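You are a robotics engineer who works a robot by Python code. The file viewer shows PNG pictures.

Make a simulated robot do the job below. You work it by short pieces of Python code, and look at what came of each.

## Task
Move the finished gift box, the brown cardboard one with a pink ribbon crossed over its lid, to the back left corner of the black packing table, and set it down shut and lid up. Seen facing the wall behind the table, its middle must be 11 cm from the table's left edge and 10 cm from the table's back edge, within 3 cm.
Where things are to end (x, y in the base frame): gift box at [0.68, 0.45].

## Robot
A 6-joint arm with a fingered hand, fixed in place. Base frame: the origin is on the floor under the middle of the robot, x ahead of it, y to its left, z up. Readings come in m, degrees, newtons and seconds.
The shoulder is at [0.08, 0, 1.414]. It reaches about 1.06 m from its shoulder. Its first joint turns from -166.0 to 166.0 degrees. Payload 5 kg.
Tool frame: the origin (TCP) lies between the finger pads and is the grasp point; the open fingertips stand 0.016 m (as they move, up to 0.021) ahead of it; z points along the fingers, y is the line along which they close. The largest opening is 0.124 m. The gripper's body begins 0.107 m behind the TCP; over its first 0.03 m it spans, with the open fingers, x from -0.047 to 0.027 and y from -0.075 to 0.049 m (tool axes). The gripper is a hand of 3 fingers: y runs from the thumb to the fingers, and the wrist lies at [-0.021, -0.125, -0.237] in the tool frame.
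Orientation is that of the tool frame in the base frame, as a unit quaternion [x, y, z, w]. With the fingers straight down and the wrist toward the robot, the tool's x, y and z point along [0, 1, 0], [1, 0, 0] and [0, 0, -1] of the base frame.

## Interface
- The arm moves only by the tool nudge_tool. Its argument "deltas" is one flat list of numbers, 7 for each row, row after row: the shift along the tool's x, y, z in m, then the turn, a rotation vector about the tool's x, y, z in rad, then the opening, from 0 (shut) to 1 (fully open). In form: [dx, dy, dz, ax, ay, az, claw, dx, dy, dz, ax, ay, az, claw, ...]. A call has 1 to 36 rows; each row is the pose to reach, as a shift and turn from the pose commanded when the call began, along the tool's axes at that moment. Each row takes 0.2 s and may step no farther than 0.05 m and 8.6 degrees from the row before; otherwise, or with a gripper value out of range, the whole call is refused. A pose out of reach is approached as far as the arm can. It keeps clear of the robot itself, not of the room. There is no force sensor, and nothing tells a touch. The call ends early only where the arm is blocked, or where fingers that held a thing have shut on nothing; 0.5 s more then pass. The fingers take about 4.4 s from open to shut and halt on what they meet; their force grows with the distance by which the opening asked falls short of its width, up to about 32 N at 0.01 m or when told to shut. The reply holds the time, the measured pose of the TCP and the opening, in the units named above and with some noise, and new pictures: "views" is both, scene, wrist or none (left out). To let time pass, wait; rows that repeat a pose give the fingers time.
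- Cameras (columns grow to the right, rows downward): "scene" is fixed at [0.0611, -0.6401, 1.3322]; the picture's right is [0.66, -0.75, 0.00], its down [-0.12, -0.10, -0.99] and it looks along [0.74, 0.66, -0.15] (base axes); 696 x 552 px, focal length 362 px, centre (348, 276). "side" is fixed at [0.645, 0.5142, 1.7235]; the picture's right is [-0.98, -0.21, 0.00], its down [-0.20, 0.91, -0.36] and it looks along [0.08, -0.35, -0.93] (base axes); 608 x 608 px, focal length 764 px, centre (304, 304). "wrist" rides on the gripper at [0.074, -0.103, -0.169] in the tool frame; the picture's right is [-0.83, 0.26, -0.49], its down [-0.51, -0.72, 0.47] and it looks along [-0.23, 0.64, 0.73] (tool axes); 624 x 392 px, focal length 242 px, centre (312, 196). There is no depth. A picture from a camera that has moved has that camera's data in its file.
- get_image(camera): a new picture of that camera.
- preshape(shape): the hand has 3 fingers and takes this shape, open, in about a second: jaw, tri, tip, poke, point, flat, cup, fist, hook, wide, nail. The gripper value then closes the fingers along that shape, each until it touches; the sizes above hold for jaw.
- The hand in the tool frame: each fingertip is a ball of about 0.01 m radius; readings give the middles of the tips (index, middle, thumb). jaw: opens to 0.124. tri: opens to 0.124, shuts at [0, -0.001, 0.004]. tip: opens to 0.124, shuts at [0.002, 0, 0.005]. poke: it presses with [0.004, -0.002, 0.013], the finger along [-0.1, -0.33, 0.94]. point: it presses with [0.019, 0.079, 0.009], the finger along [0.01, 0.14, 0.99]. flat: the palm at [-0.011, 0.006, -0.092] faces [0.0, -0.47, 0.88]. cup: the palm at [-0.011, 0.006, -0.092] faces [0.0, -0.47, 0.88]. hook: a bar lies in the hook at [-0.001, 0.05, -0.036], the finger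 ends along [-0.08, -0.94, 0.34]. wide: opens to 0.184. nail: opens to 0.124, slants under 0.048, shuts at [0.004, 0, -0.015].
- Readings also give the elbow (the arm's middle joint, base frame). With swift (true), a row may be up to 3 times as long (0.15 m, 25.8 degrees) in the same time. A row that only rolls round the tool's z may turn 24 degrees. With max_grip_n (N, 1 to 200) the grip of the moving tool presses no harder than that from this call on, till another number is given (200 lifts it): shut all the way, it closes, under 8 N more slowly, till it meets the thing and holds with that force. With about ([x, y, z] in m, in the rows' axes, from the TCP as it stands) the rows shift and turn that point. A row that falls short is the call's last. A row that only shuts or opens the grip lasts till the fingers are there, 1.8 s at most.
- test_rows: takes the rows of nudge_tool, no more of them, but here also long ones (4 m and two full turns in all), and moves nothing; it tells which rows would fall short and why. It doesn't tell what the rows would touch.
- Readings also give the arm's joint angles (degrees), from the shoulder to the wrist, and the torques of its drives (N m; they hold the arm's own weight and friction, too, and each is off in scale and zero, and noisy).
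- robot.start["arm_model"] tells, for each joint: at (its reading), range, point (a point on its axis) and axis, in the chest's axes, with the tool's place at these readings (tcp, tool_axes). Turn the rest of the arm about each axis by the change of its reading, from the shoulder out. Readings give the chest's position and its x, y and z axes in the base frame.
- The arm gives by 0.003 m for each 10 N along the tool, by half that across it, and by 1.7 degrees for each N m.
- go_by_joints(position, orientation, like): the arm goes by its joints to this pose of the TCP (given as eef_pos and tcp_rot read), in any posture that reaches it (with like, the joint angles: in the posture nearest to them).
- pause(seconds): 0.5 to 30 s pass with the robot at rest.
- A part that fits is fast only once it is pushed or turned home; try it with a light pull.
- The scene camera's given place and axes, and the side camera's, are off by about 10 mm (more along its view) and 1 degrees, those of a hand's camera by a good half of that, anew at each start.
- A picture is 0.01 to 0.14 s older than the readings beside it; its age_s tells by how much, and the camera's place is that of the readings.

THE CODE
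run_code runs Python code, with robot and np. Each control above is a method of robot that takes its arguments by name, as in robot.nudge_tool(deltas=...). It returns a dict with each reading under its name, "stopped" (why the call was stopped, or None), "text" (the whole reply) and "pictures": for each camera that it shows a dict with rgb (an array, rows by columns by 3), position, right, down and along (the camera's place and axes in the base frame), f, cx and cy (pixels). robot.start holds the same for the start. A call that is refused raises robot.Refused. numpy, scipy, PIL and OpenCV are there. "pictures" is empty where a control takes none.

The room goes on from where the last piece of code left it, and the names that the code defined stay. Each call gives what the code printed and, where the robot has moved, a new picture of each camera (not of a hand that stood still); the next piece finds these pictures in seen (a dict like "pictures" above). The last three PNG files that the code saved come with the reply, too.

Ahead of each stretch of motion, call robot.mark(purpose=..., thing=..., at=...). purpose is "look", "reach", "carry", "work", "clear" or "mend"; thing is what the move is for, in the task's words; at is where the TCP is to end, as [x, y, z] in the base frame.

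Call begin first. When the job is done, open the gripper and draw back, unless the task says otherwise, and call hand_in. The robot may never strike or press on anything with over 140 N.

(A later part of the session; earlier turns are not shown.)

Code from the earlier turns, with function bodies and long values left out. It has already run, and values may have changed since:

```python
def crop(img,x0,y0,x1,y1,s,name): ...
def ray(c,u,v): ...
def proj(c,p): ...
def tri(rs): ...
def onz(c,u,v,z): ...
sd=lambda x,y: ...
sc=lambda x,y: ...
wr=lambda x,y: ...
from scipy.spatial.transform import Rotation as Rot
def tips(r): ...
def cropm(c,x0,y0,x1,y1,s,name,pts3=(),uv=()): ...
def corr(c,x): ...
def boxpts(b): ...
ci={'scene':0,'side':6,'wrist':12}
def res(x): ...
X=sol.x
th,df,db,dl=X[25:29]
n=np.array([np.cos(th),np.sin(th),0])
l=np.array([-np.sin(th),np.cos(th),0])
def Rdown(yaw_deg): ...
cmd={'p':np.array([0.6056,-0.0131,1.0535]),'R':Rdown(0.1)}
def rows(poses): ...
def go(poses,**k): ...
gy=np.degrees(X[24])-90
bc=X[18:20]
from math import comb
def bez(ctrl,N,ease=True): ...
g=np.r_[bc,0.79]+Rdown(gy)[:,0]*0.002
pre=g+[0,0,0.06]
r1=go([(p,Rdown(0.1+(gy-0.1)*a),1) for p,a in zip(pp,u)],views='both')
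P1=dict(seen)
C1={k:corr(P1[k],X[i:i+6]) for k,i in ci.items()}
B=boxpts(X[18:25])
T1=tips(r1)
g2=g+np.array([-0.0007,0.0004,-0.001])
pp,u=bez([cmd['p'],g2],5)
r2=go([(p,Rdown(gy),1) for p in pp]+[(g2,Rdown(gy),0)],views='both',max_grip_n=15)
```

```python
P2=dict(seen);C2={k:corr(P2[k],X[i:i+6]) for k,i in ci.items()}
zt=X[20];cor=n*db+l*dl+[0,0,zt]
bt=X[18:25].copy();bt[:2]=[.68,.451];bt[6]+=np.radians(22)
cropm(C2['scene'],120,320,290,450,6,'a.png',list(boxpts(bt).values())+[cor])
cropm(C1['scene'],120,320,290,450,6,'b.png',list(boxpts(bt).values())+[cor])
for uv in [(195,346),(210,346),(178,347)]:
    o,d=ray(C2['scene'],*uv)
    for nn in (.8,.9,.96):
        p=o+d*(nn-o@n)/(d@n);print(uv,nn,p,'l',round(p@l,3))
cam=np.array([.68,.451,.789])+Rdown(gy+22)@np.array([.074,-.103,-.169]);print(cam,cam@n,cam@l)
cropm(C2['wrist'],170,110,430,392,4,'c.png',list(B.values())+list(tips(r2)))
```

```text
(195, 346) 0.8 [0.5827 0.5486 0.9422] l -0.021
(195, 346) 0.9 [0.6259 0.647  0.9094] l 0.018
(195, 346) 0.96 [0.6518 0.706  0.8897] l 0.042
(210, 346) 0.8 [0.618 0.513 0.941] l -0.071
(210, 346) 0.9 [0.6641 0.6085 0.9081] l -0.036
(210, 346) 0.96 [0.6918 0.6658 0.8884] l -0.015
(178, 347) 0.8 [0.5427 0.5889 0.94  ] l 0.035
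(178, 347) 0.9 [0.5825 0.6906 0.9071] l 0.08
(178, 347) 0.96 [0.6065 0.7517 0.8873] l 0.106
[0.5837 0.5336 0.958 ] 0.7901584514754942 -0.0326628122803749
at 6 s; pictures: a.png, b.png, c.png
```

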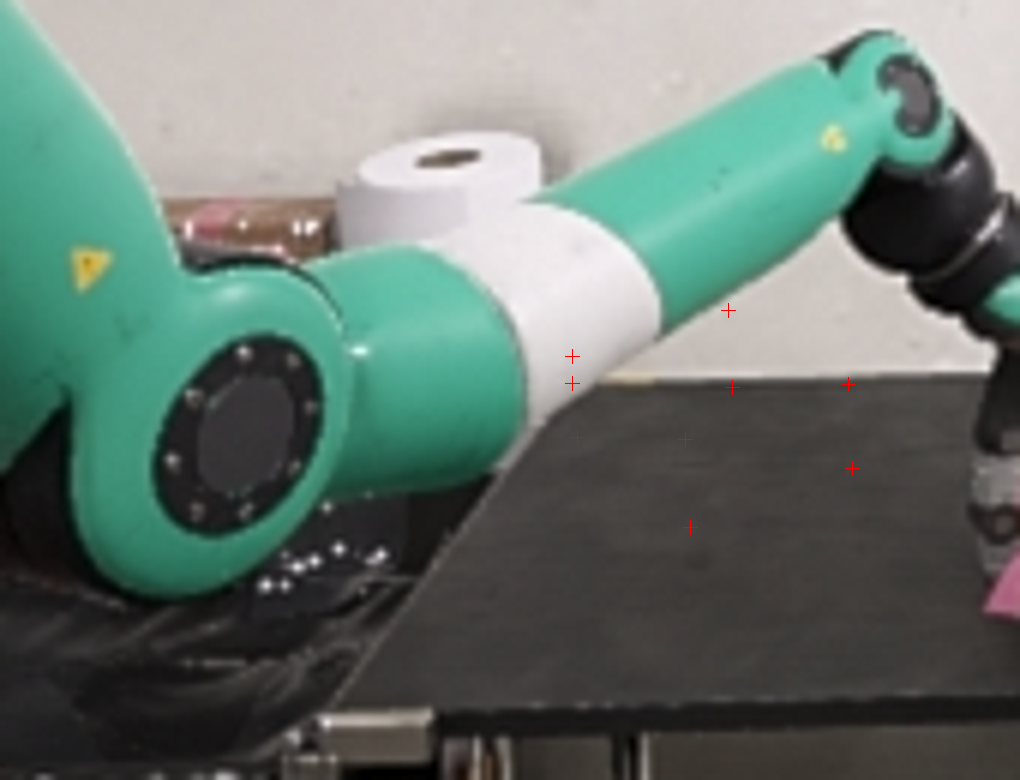

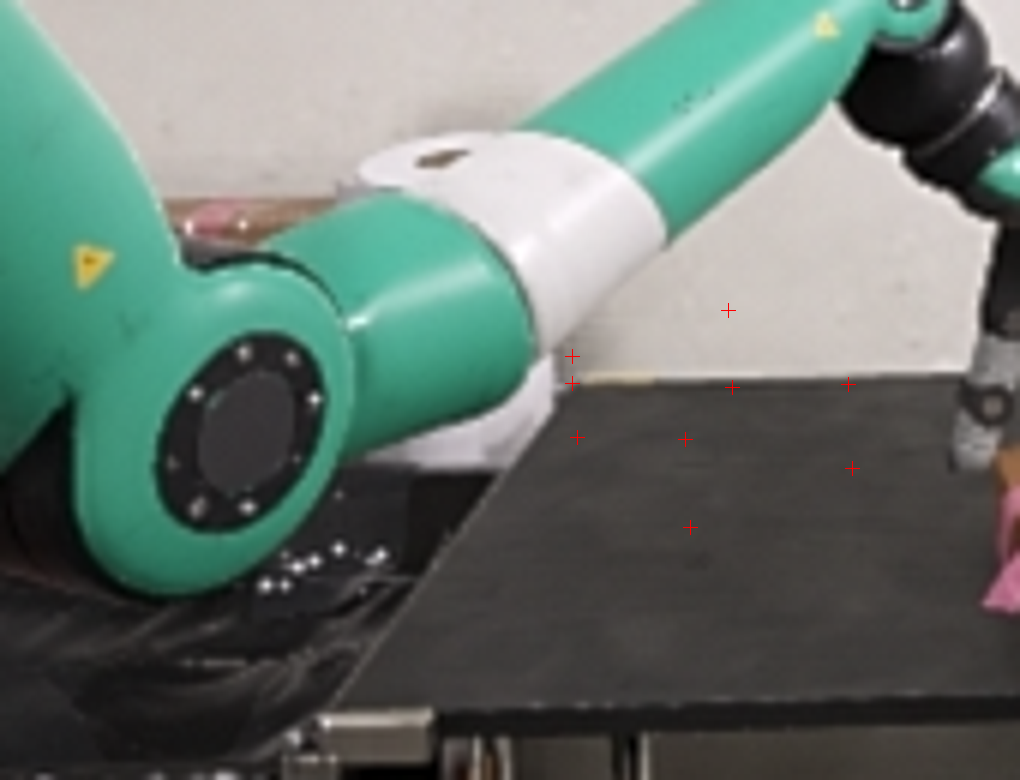

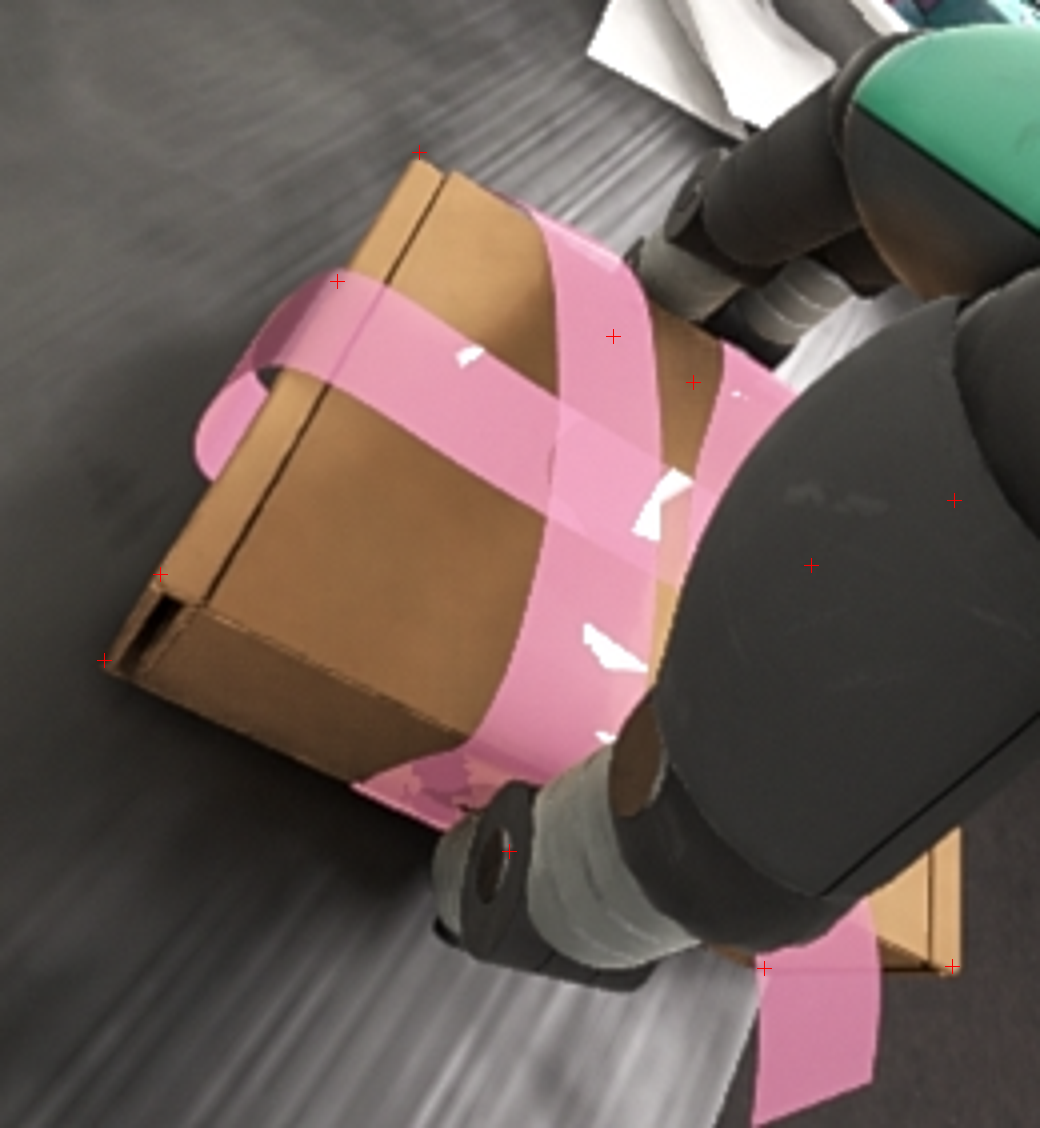

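```python
tg=np.array([0.6795,0.453,0.789]);py=gy+22
a0=cmd['p'].copy()
pp,u=bez([a0,a0+[0,0,.06],a0+[0,0,.09],tg+[0,0,.09],tg+[0,0,.06],tg+[0,0,.022]],18)
fr=np.linalg.norm(pp[:,:2]-a0[:2],axis=1)/np.linalg.norm(tg[:2]-a0[:2])
print(pp)
robot.mark(purpose='carry',thing='gift box',at=[float(a) for a in tg])
r3=go([(p,Rdown(gy+22*a),0) for p,a in zip(pp,fr)],views='both')
```

```text
[[0.7353 0.1597 0.7923]
 [0.7352 0.1599 0.8015]
 [0.7348 0.1621 0.8158]
 [0.733  0.1714 0.8321]
 [0.7296 0.1896 0.8451]
 [0.725  0.2134 0.8538]
 [0.7199 0.2403 0.8595]
 [0.7145 0.2691 0.8629]
 [0.7088 0.2988 0.8645]
 [0.7032 0.3285 0.8645]
 [0.6977 0.3575 0.8629]
 [0.6925 0.3848 0.8597]
 [0.6878 0.4096 0.8546]
 [0.6837 0.4307 0.8471]
 [0.6809 0.4459 0.8363]
 [0.6797 0.4522 0.8235]
 [0.6795 0.453  0.8143]
 [0.6795 0.453  0.811 ]]
t: 10.2
eef_pos: [0.68, 0.4531, 0.8089]
tcp_rot: [0.738, 0.675, 0.001, -0.001]
gripper_width: 0.095
shape: jaw
fingertips: [[0.0096, 0.0583, 0.0048], [-0.0151, 0.0602, 0.0056], [0.0, -0.058, 0.0021]]
joint angles: [-43.0, 37.1, 0.0, 49.9, -29.9, -63.5, 56.2]
joint torques: [0.34, 24.91, 2.77, 11.78, -0.79, 0.99, 0.05]
elbow: [0.2864, 0.1904, 1.1067]
joints allow a turn about the tool's z of: [20.0, -90.0]
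chest position: [0.0008, 0.0003, 1.4132]
chest axes: [[1.0, 0.0004, 0.0], [-0.0004, 1.0, 0.0], [0.0, 0.0, 1.0]]
cmd [0.6795 0.453  0.811 ]
at 10 s; pictures: scene, wrist, side
```

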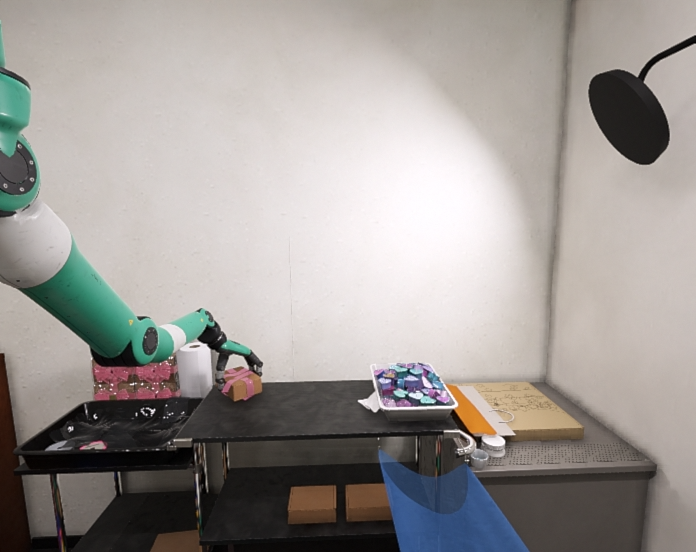

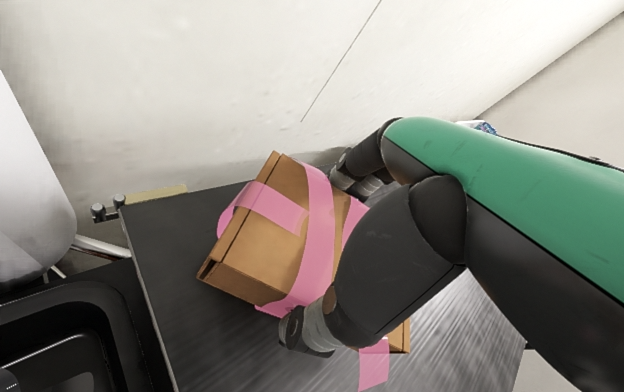

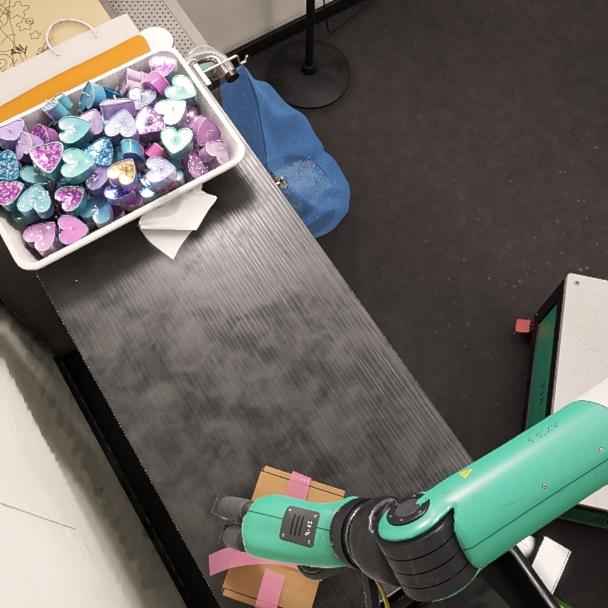

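```python
P3=dict(seen);C3={k:corr(P3[k],X[i:i+6]) for k,i in ci.items()}
Ra=Rot.from_quat(r2['tcp_rot']).as_matrix();Rb=Rot.from_quat(r3['tcp_rot']).as_matrix()
B3={k:np.array(r3['eef_pos'])+Rb@Ra.T@(v-np.array(r2['eef_pos'])) for k,v in B.items()}
m=np.mean(list(B3.values()),axis=0);cw=onz(C3['wrist'],118.5,207,zt)
print('middle',m,'corner',cw,cor,'from back',(cw-m)@n,'from left',(cw-m)@l)
cropm(C3['wrist'],80,120,430,392,3,'a.png',list(B3.values())+[cor])
```

```text
middle [0.6774 0.4522 0.8067] corner [0.6697 0.6018 0.7607] [0.6727 0.6017 0.7607] from back 0.0999462575057896 from left 0.11163002949433888
at 10 s; pictures: a.png
```

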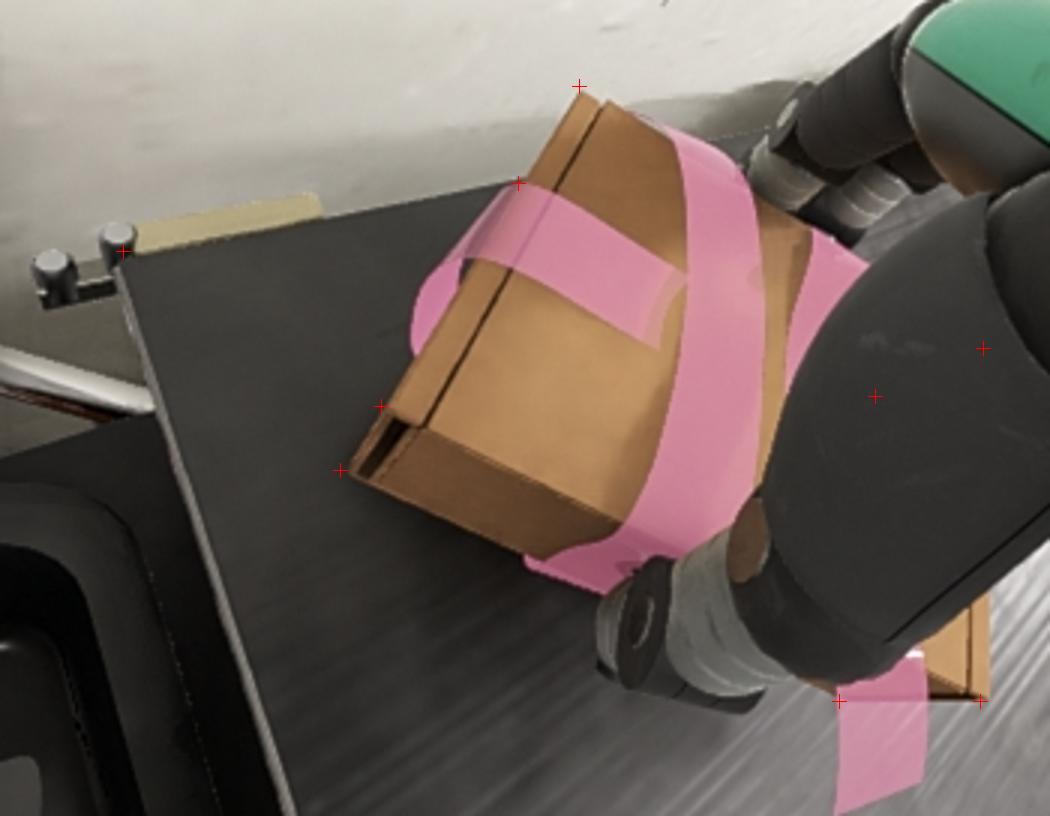

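```python
tg=np.array([0.6805,0.4525,0.789])
pp,u=bez([cmd['p'],tg],4)
robot.mark(purpose='carry',thing='gift box',at=[float(a) for a in tg])
r4=go([(p,Rdown(py),0) for p in pp])
back=np.array([0.62,0.39,0.97])
if r4['stopped'] is None and abs(r4['eef_pos'][2]-r2['eef_pos'][2])<0.003:
    robot.mark(purpose='clear',thing='gift box',at=[float(a) for a in back])
    r5=go([(tg,Rdown(py),1)],views='both')
```

```text
t: 11.3
eef_pos: [0.6813, 0.4517, 0.7876]
tcp_rot: [0.738, 0.675, 0.001, -0.001]
gripper_width: 0.095
shape: jaw
fingertips: [[0.0096, 0.0583, 0.0048], [-0.0151, 0.0602, 0.0056], [0.0, -0.058, 0.0021]]
joint angles: [-42.9, 38.2, 0.0, 44.4, -31.1, -59.8, 58.5]
joint torques: [0.1, 25.15, 2.55, 11.8, -0.9, 0.82, -0.03]
elbow: [0.2919, 0.194, 1.1101]
joints allow a turn about the tool's z of: [20.0, -80.0]
chest position: [0.0009, 0.0003, 1.4132]
chest axes: [[1.0, 0.0004, 0.0], [-0.0004, 1.0, -0.0001], [0.0, 0.0001, 1.0]]
cmd [0.6805 0.4525 0.789 ]
t: 13.0
eef_pos: [0.6813, 0.4517, 0.7878]
tcp_rot: [0.738, 0.675, 0.001, -0.001]
gripper_width: 0.1238
shape: jaw
fingertips: [[0.0092, 0.0711, 0.0036], [-0.0163, 0.0722, 0.0049], [0.0005, -0.0726, 0.0016]]
joint angles: [-42.9, 38.2, 0.0, 44.5, -31.1, -59.8, 58.5]
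joint torques: [-0.19, 24.66, 2.78, 11.24, -0.97, 0.98, 0.05]
elbow: [0.2919, 0.194, 1.1101]
joints allow a turn about the tool's z of: [20.0, -80.0]
chest position: [0.0008, 0.0003, 1.4132]
chest axes: [[1.0, 0.0004, 0.0], [-0.0004, 1.0, -0.0001], [0.0, 0.0001, 1.0]]
cmd [0.6805 0.4525 0.789 ]
at 13 s; pictures: scene, wrist, side
```

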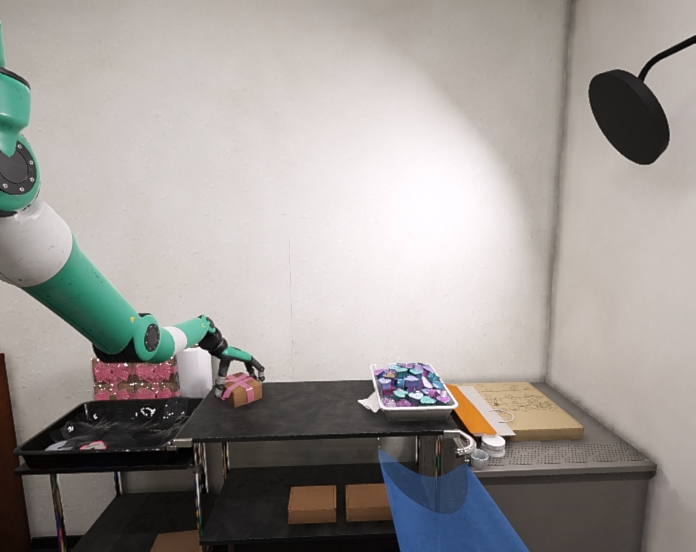

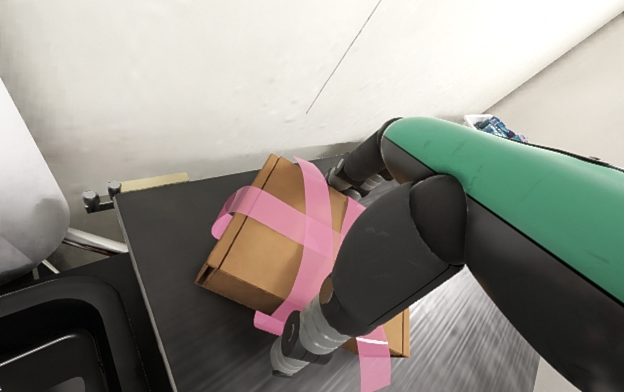

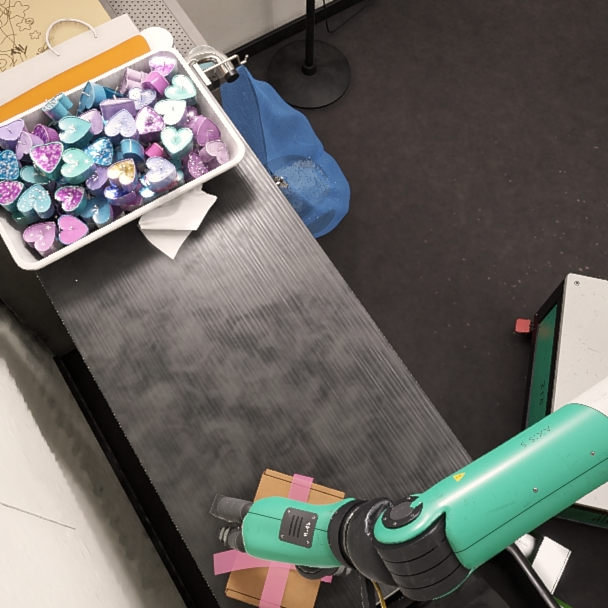

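```python
back=np.array([0.61,0.37,0.96])
a0=cmd['p'].copy()
pp,u=bez([a0,a0+[0,0,.08],a0+[0,0,.12],a0+[0,0,.15],back],10)
print(pp)
robot.mark(purpose='clear',thing='gift box',at=[float(a) for a in back])
r6=go([(p,Rdown(py),1) for p in pp],views='both')
```

```text
[[0.6805 0.4525 0.7956]
 [0.6805 0.4525 0.8136]
 [0.6804 0.4524 0.8401]
 [0.6797 0.4515 0.8722]
 [0.6751 0.4461 0.9063]
 [0.6607 0.4294 0.9329]
 [0.6421 0.4075 0.9471]
 [0.6256 0.3883 0.9547]
 [0.6142 0.3749 0.9587]
 [0.61   0.37   0.96  ]]
t: 15.4
eef_pos: [0.6124, 0.3695, 0.9587]
tcp_rot: [0.738, 0.675, 0.002, -0.001]
gripper_width: 0.1238
shape: jaw
fingertips: [[0.0092, 0.0711, 0.0036], [-0.0163, 0.0722, 0.0049], [0.0005, -0.0726, 0.0016]]
joint angles: [-41.5, 23.4, 0.0, 96.2, -25.8, -91.8, 39.4]
joint torques: [0.32, 20.05, 2.7, 10.5, -0.83, 1.1, -0.04]
elbow: [0.2285, 0.132, 1.0508]
joints allow a turn about the tool's z of: [50.0, -170.0]
chest position: [0.0008, 0.0003, 1.4132]
chest axes: [[1.0, 0.0004, 0.0], [-0.0004, 1.0, 0.0], [0.0, 0.0, 1.0]]
cmd [0.61 0.37 0.96]
at 15 s; pictures: scene, wrist, side
```

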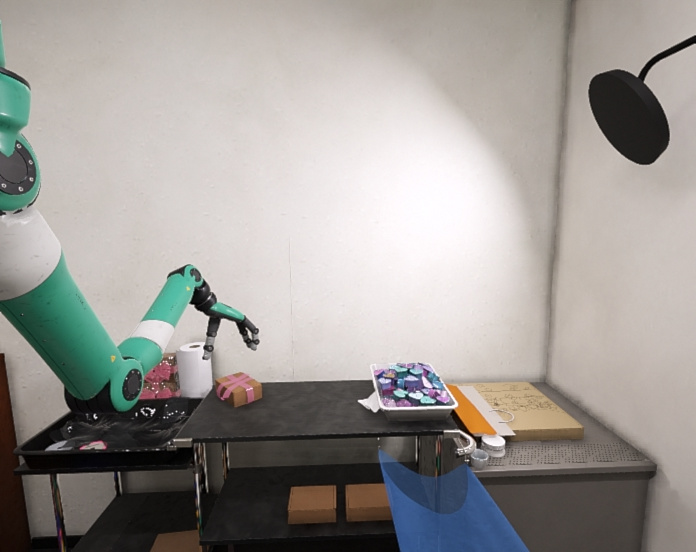

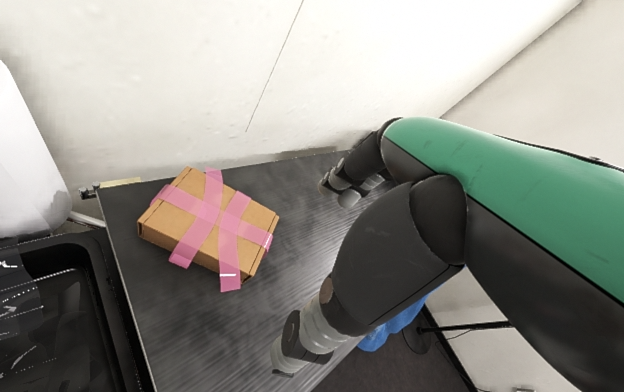

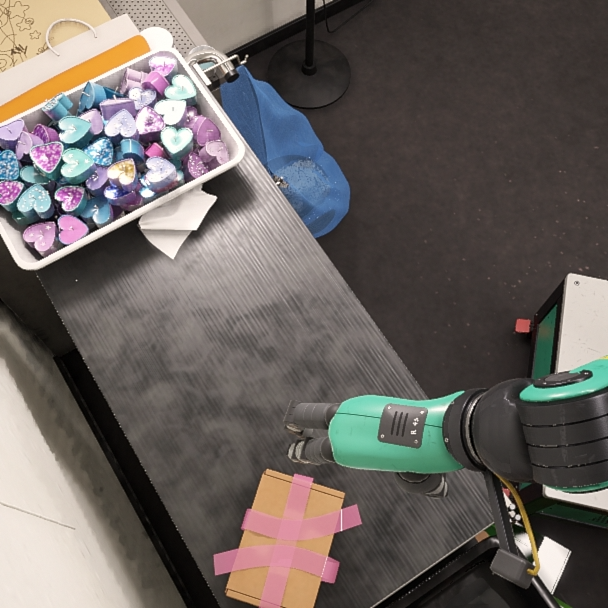

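```python
P6=dict(seen);C6={k:corr(P6[k],X[i:i+6]) for k,i in ci.items()}
ztop=X[20]+X[21]
mw=np.mean([onz(C6['wrist'],u,v,ztop) for u,v in [(189,166),(279.5,215),(253,277),(137,221)]],axis=0)
ms=np.mean([onz(C6['side'],u,v,ztop) for u,v in [(345,491),(224,595)]],axis=0)
for m in (mw,ms):print(m,'back',round(db-m@n,4),'left',round(dl-m@l,4))
cropm(C6['wrist'],70,140,310,320,4,'a.png',[[.68,.45,ztop]])
```

```text
[0.6772 0.4504 0.8107] back 0.1034 left 0.1105
[0.6793 0.4491 0.8107] back 0.1029 left 0.1129
at 15 s; pictures: a.png
```

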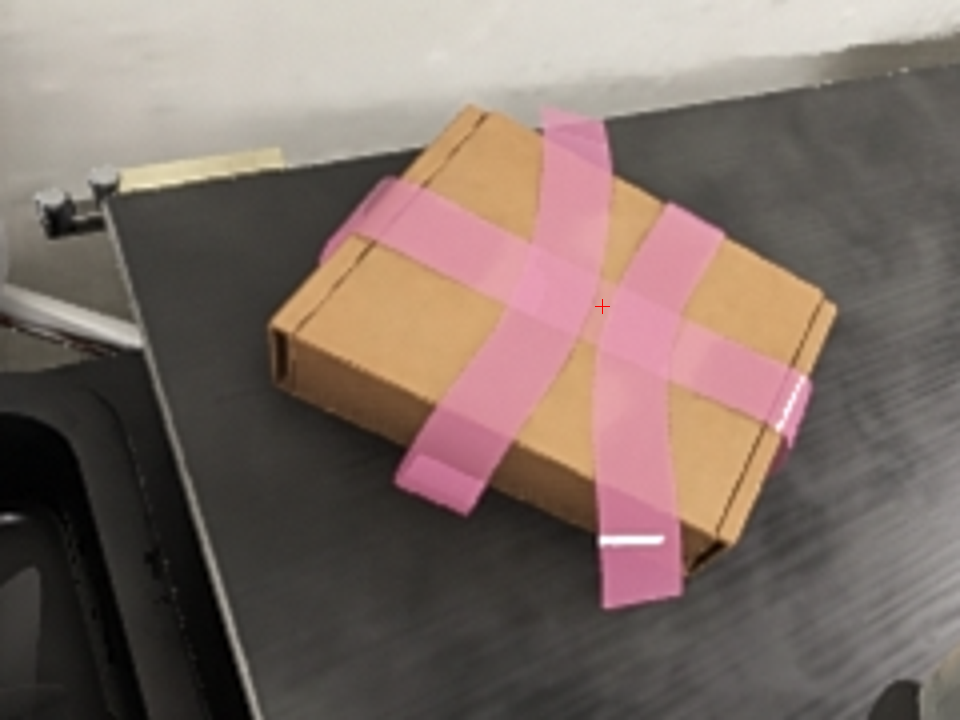

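Request:
hand_in()

```text
Handed in.
```

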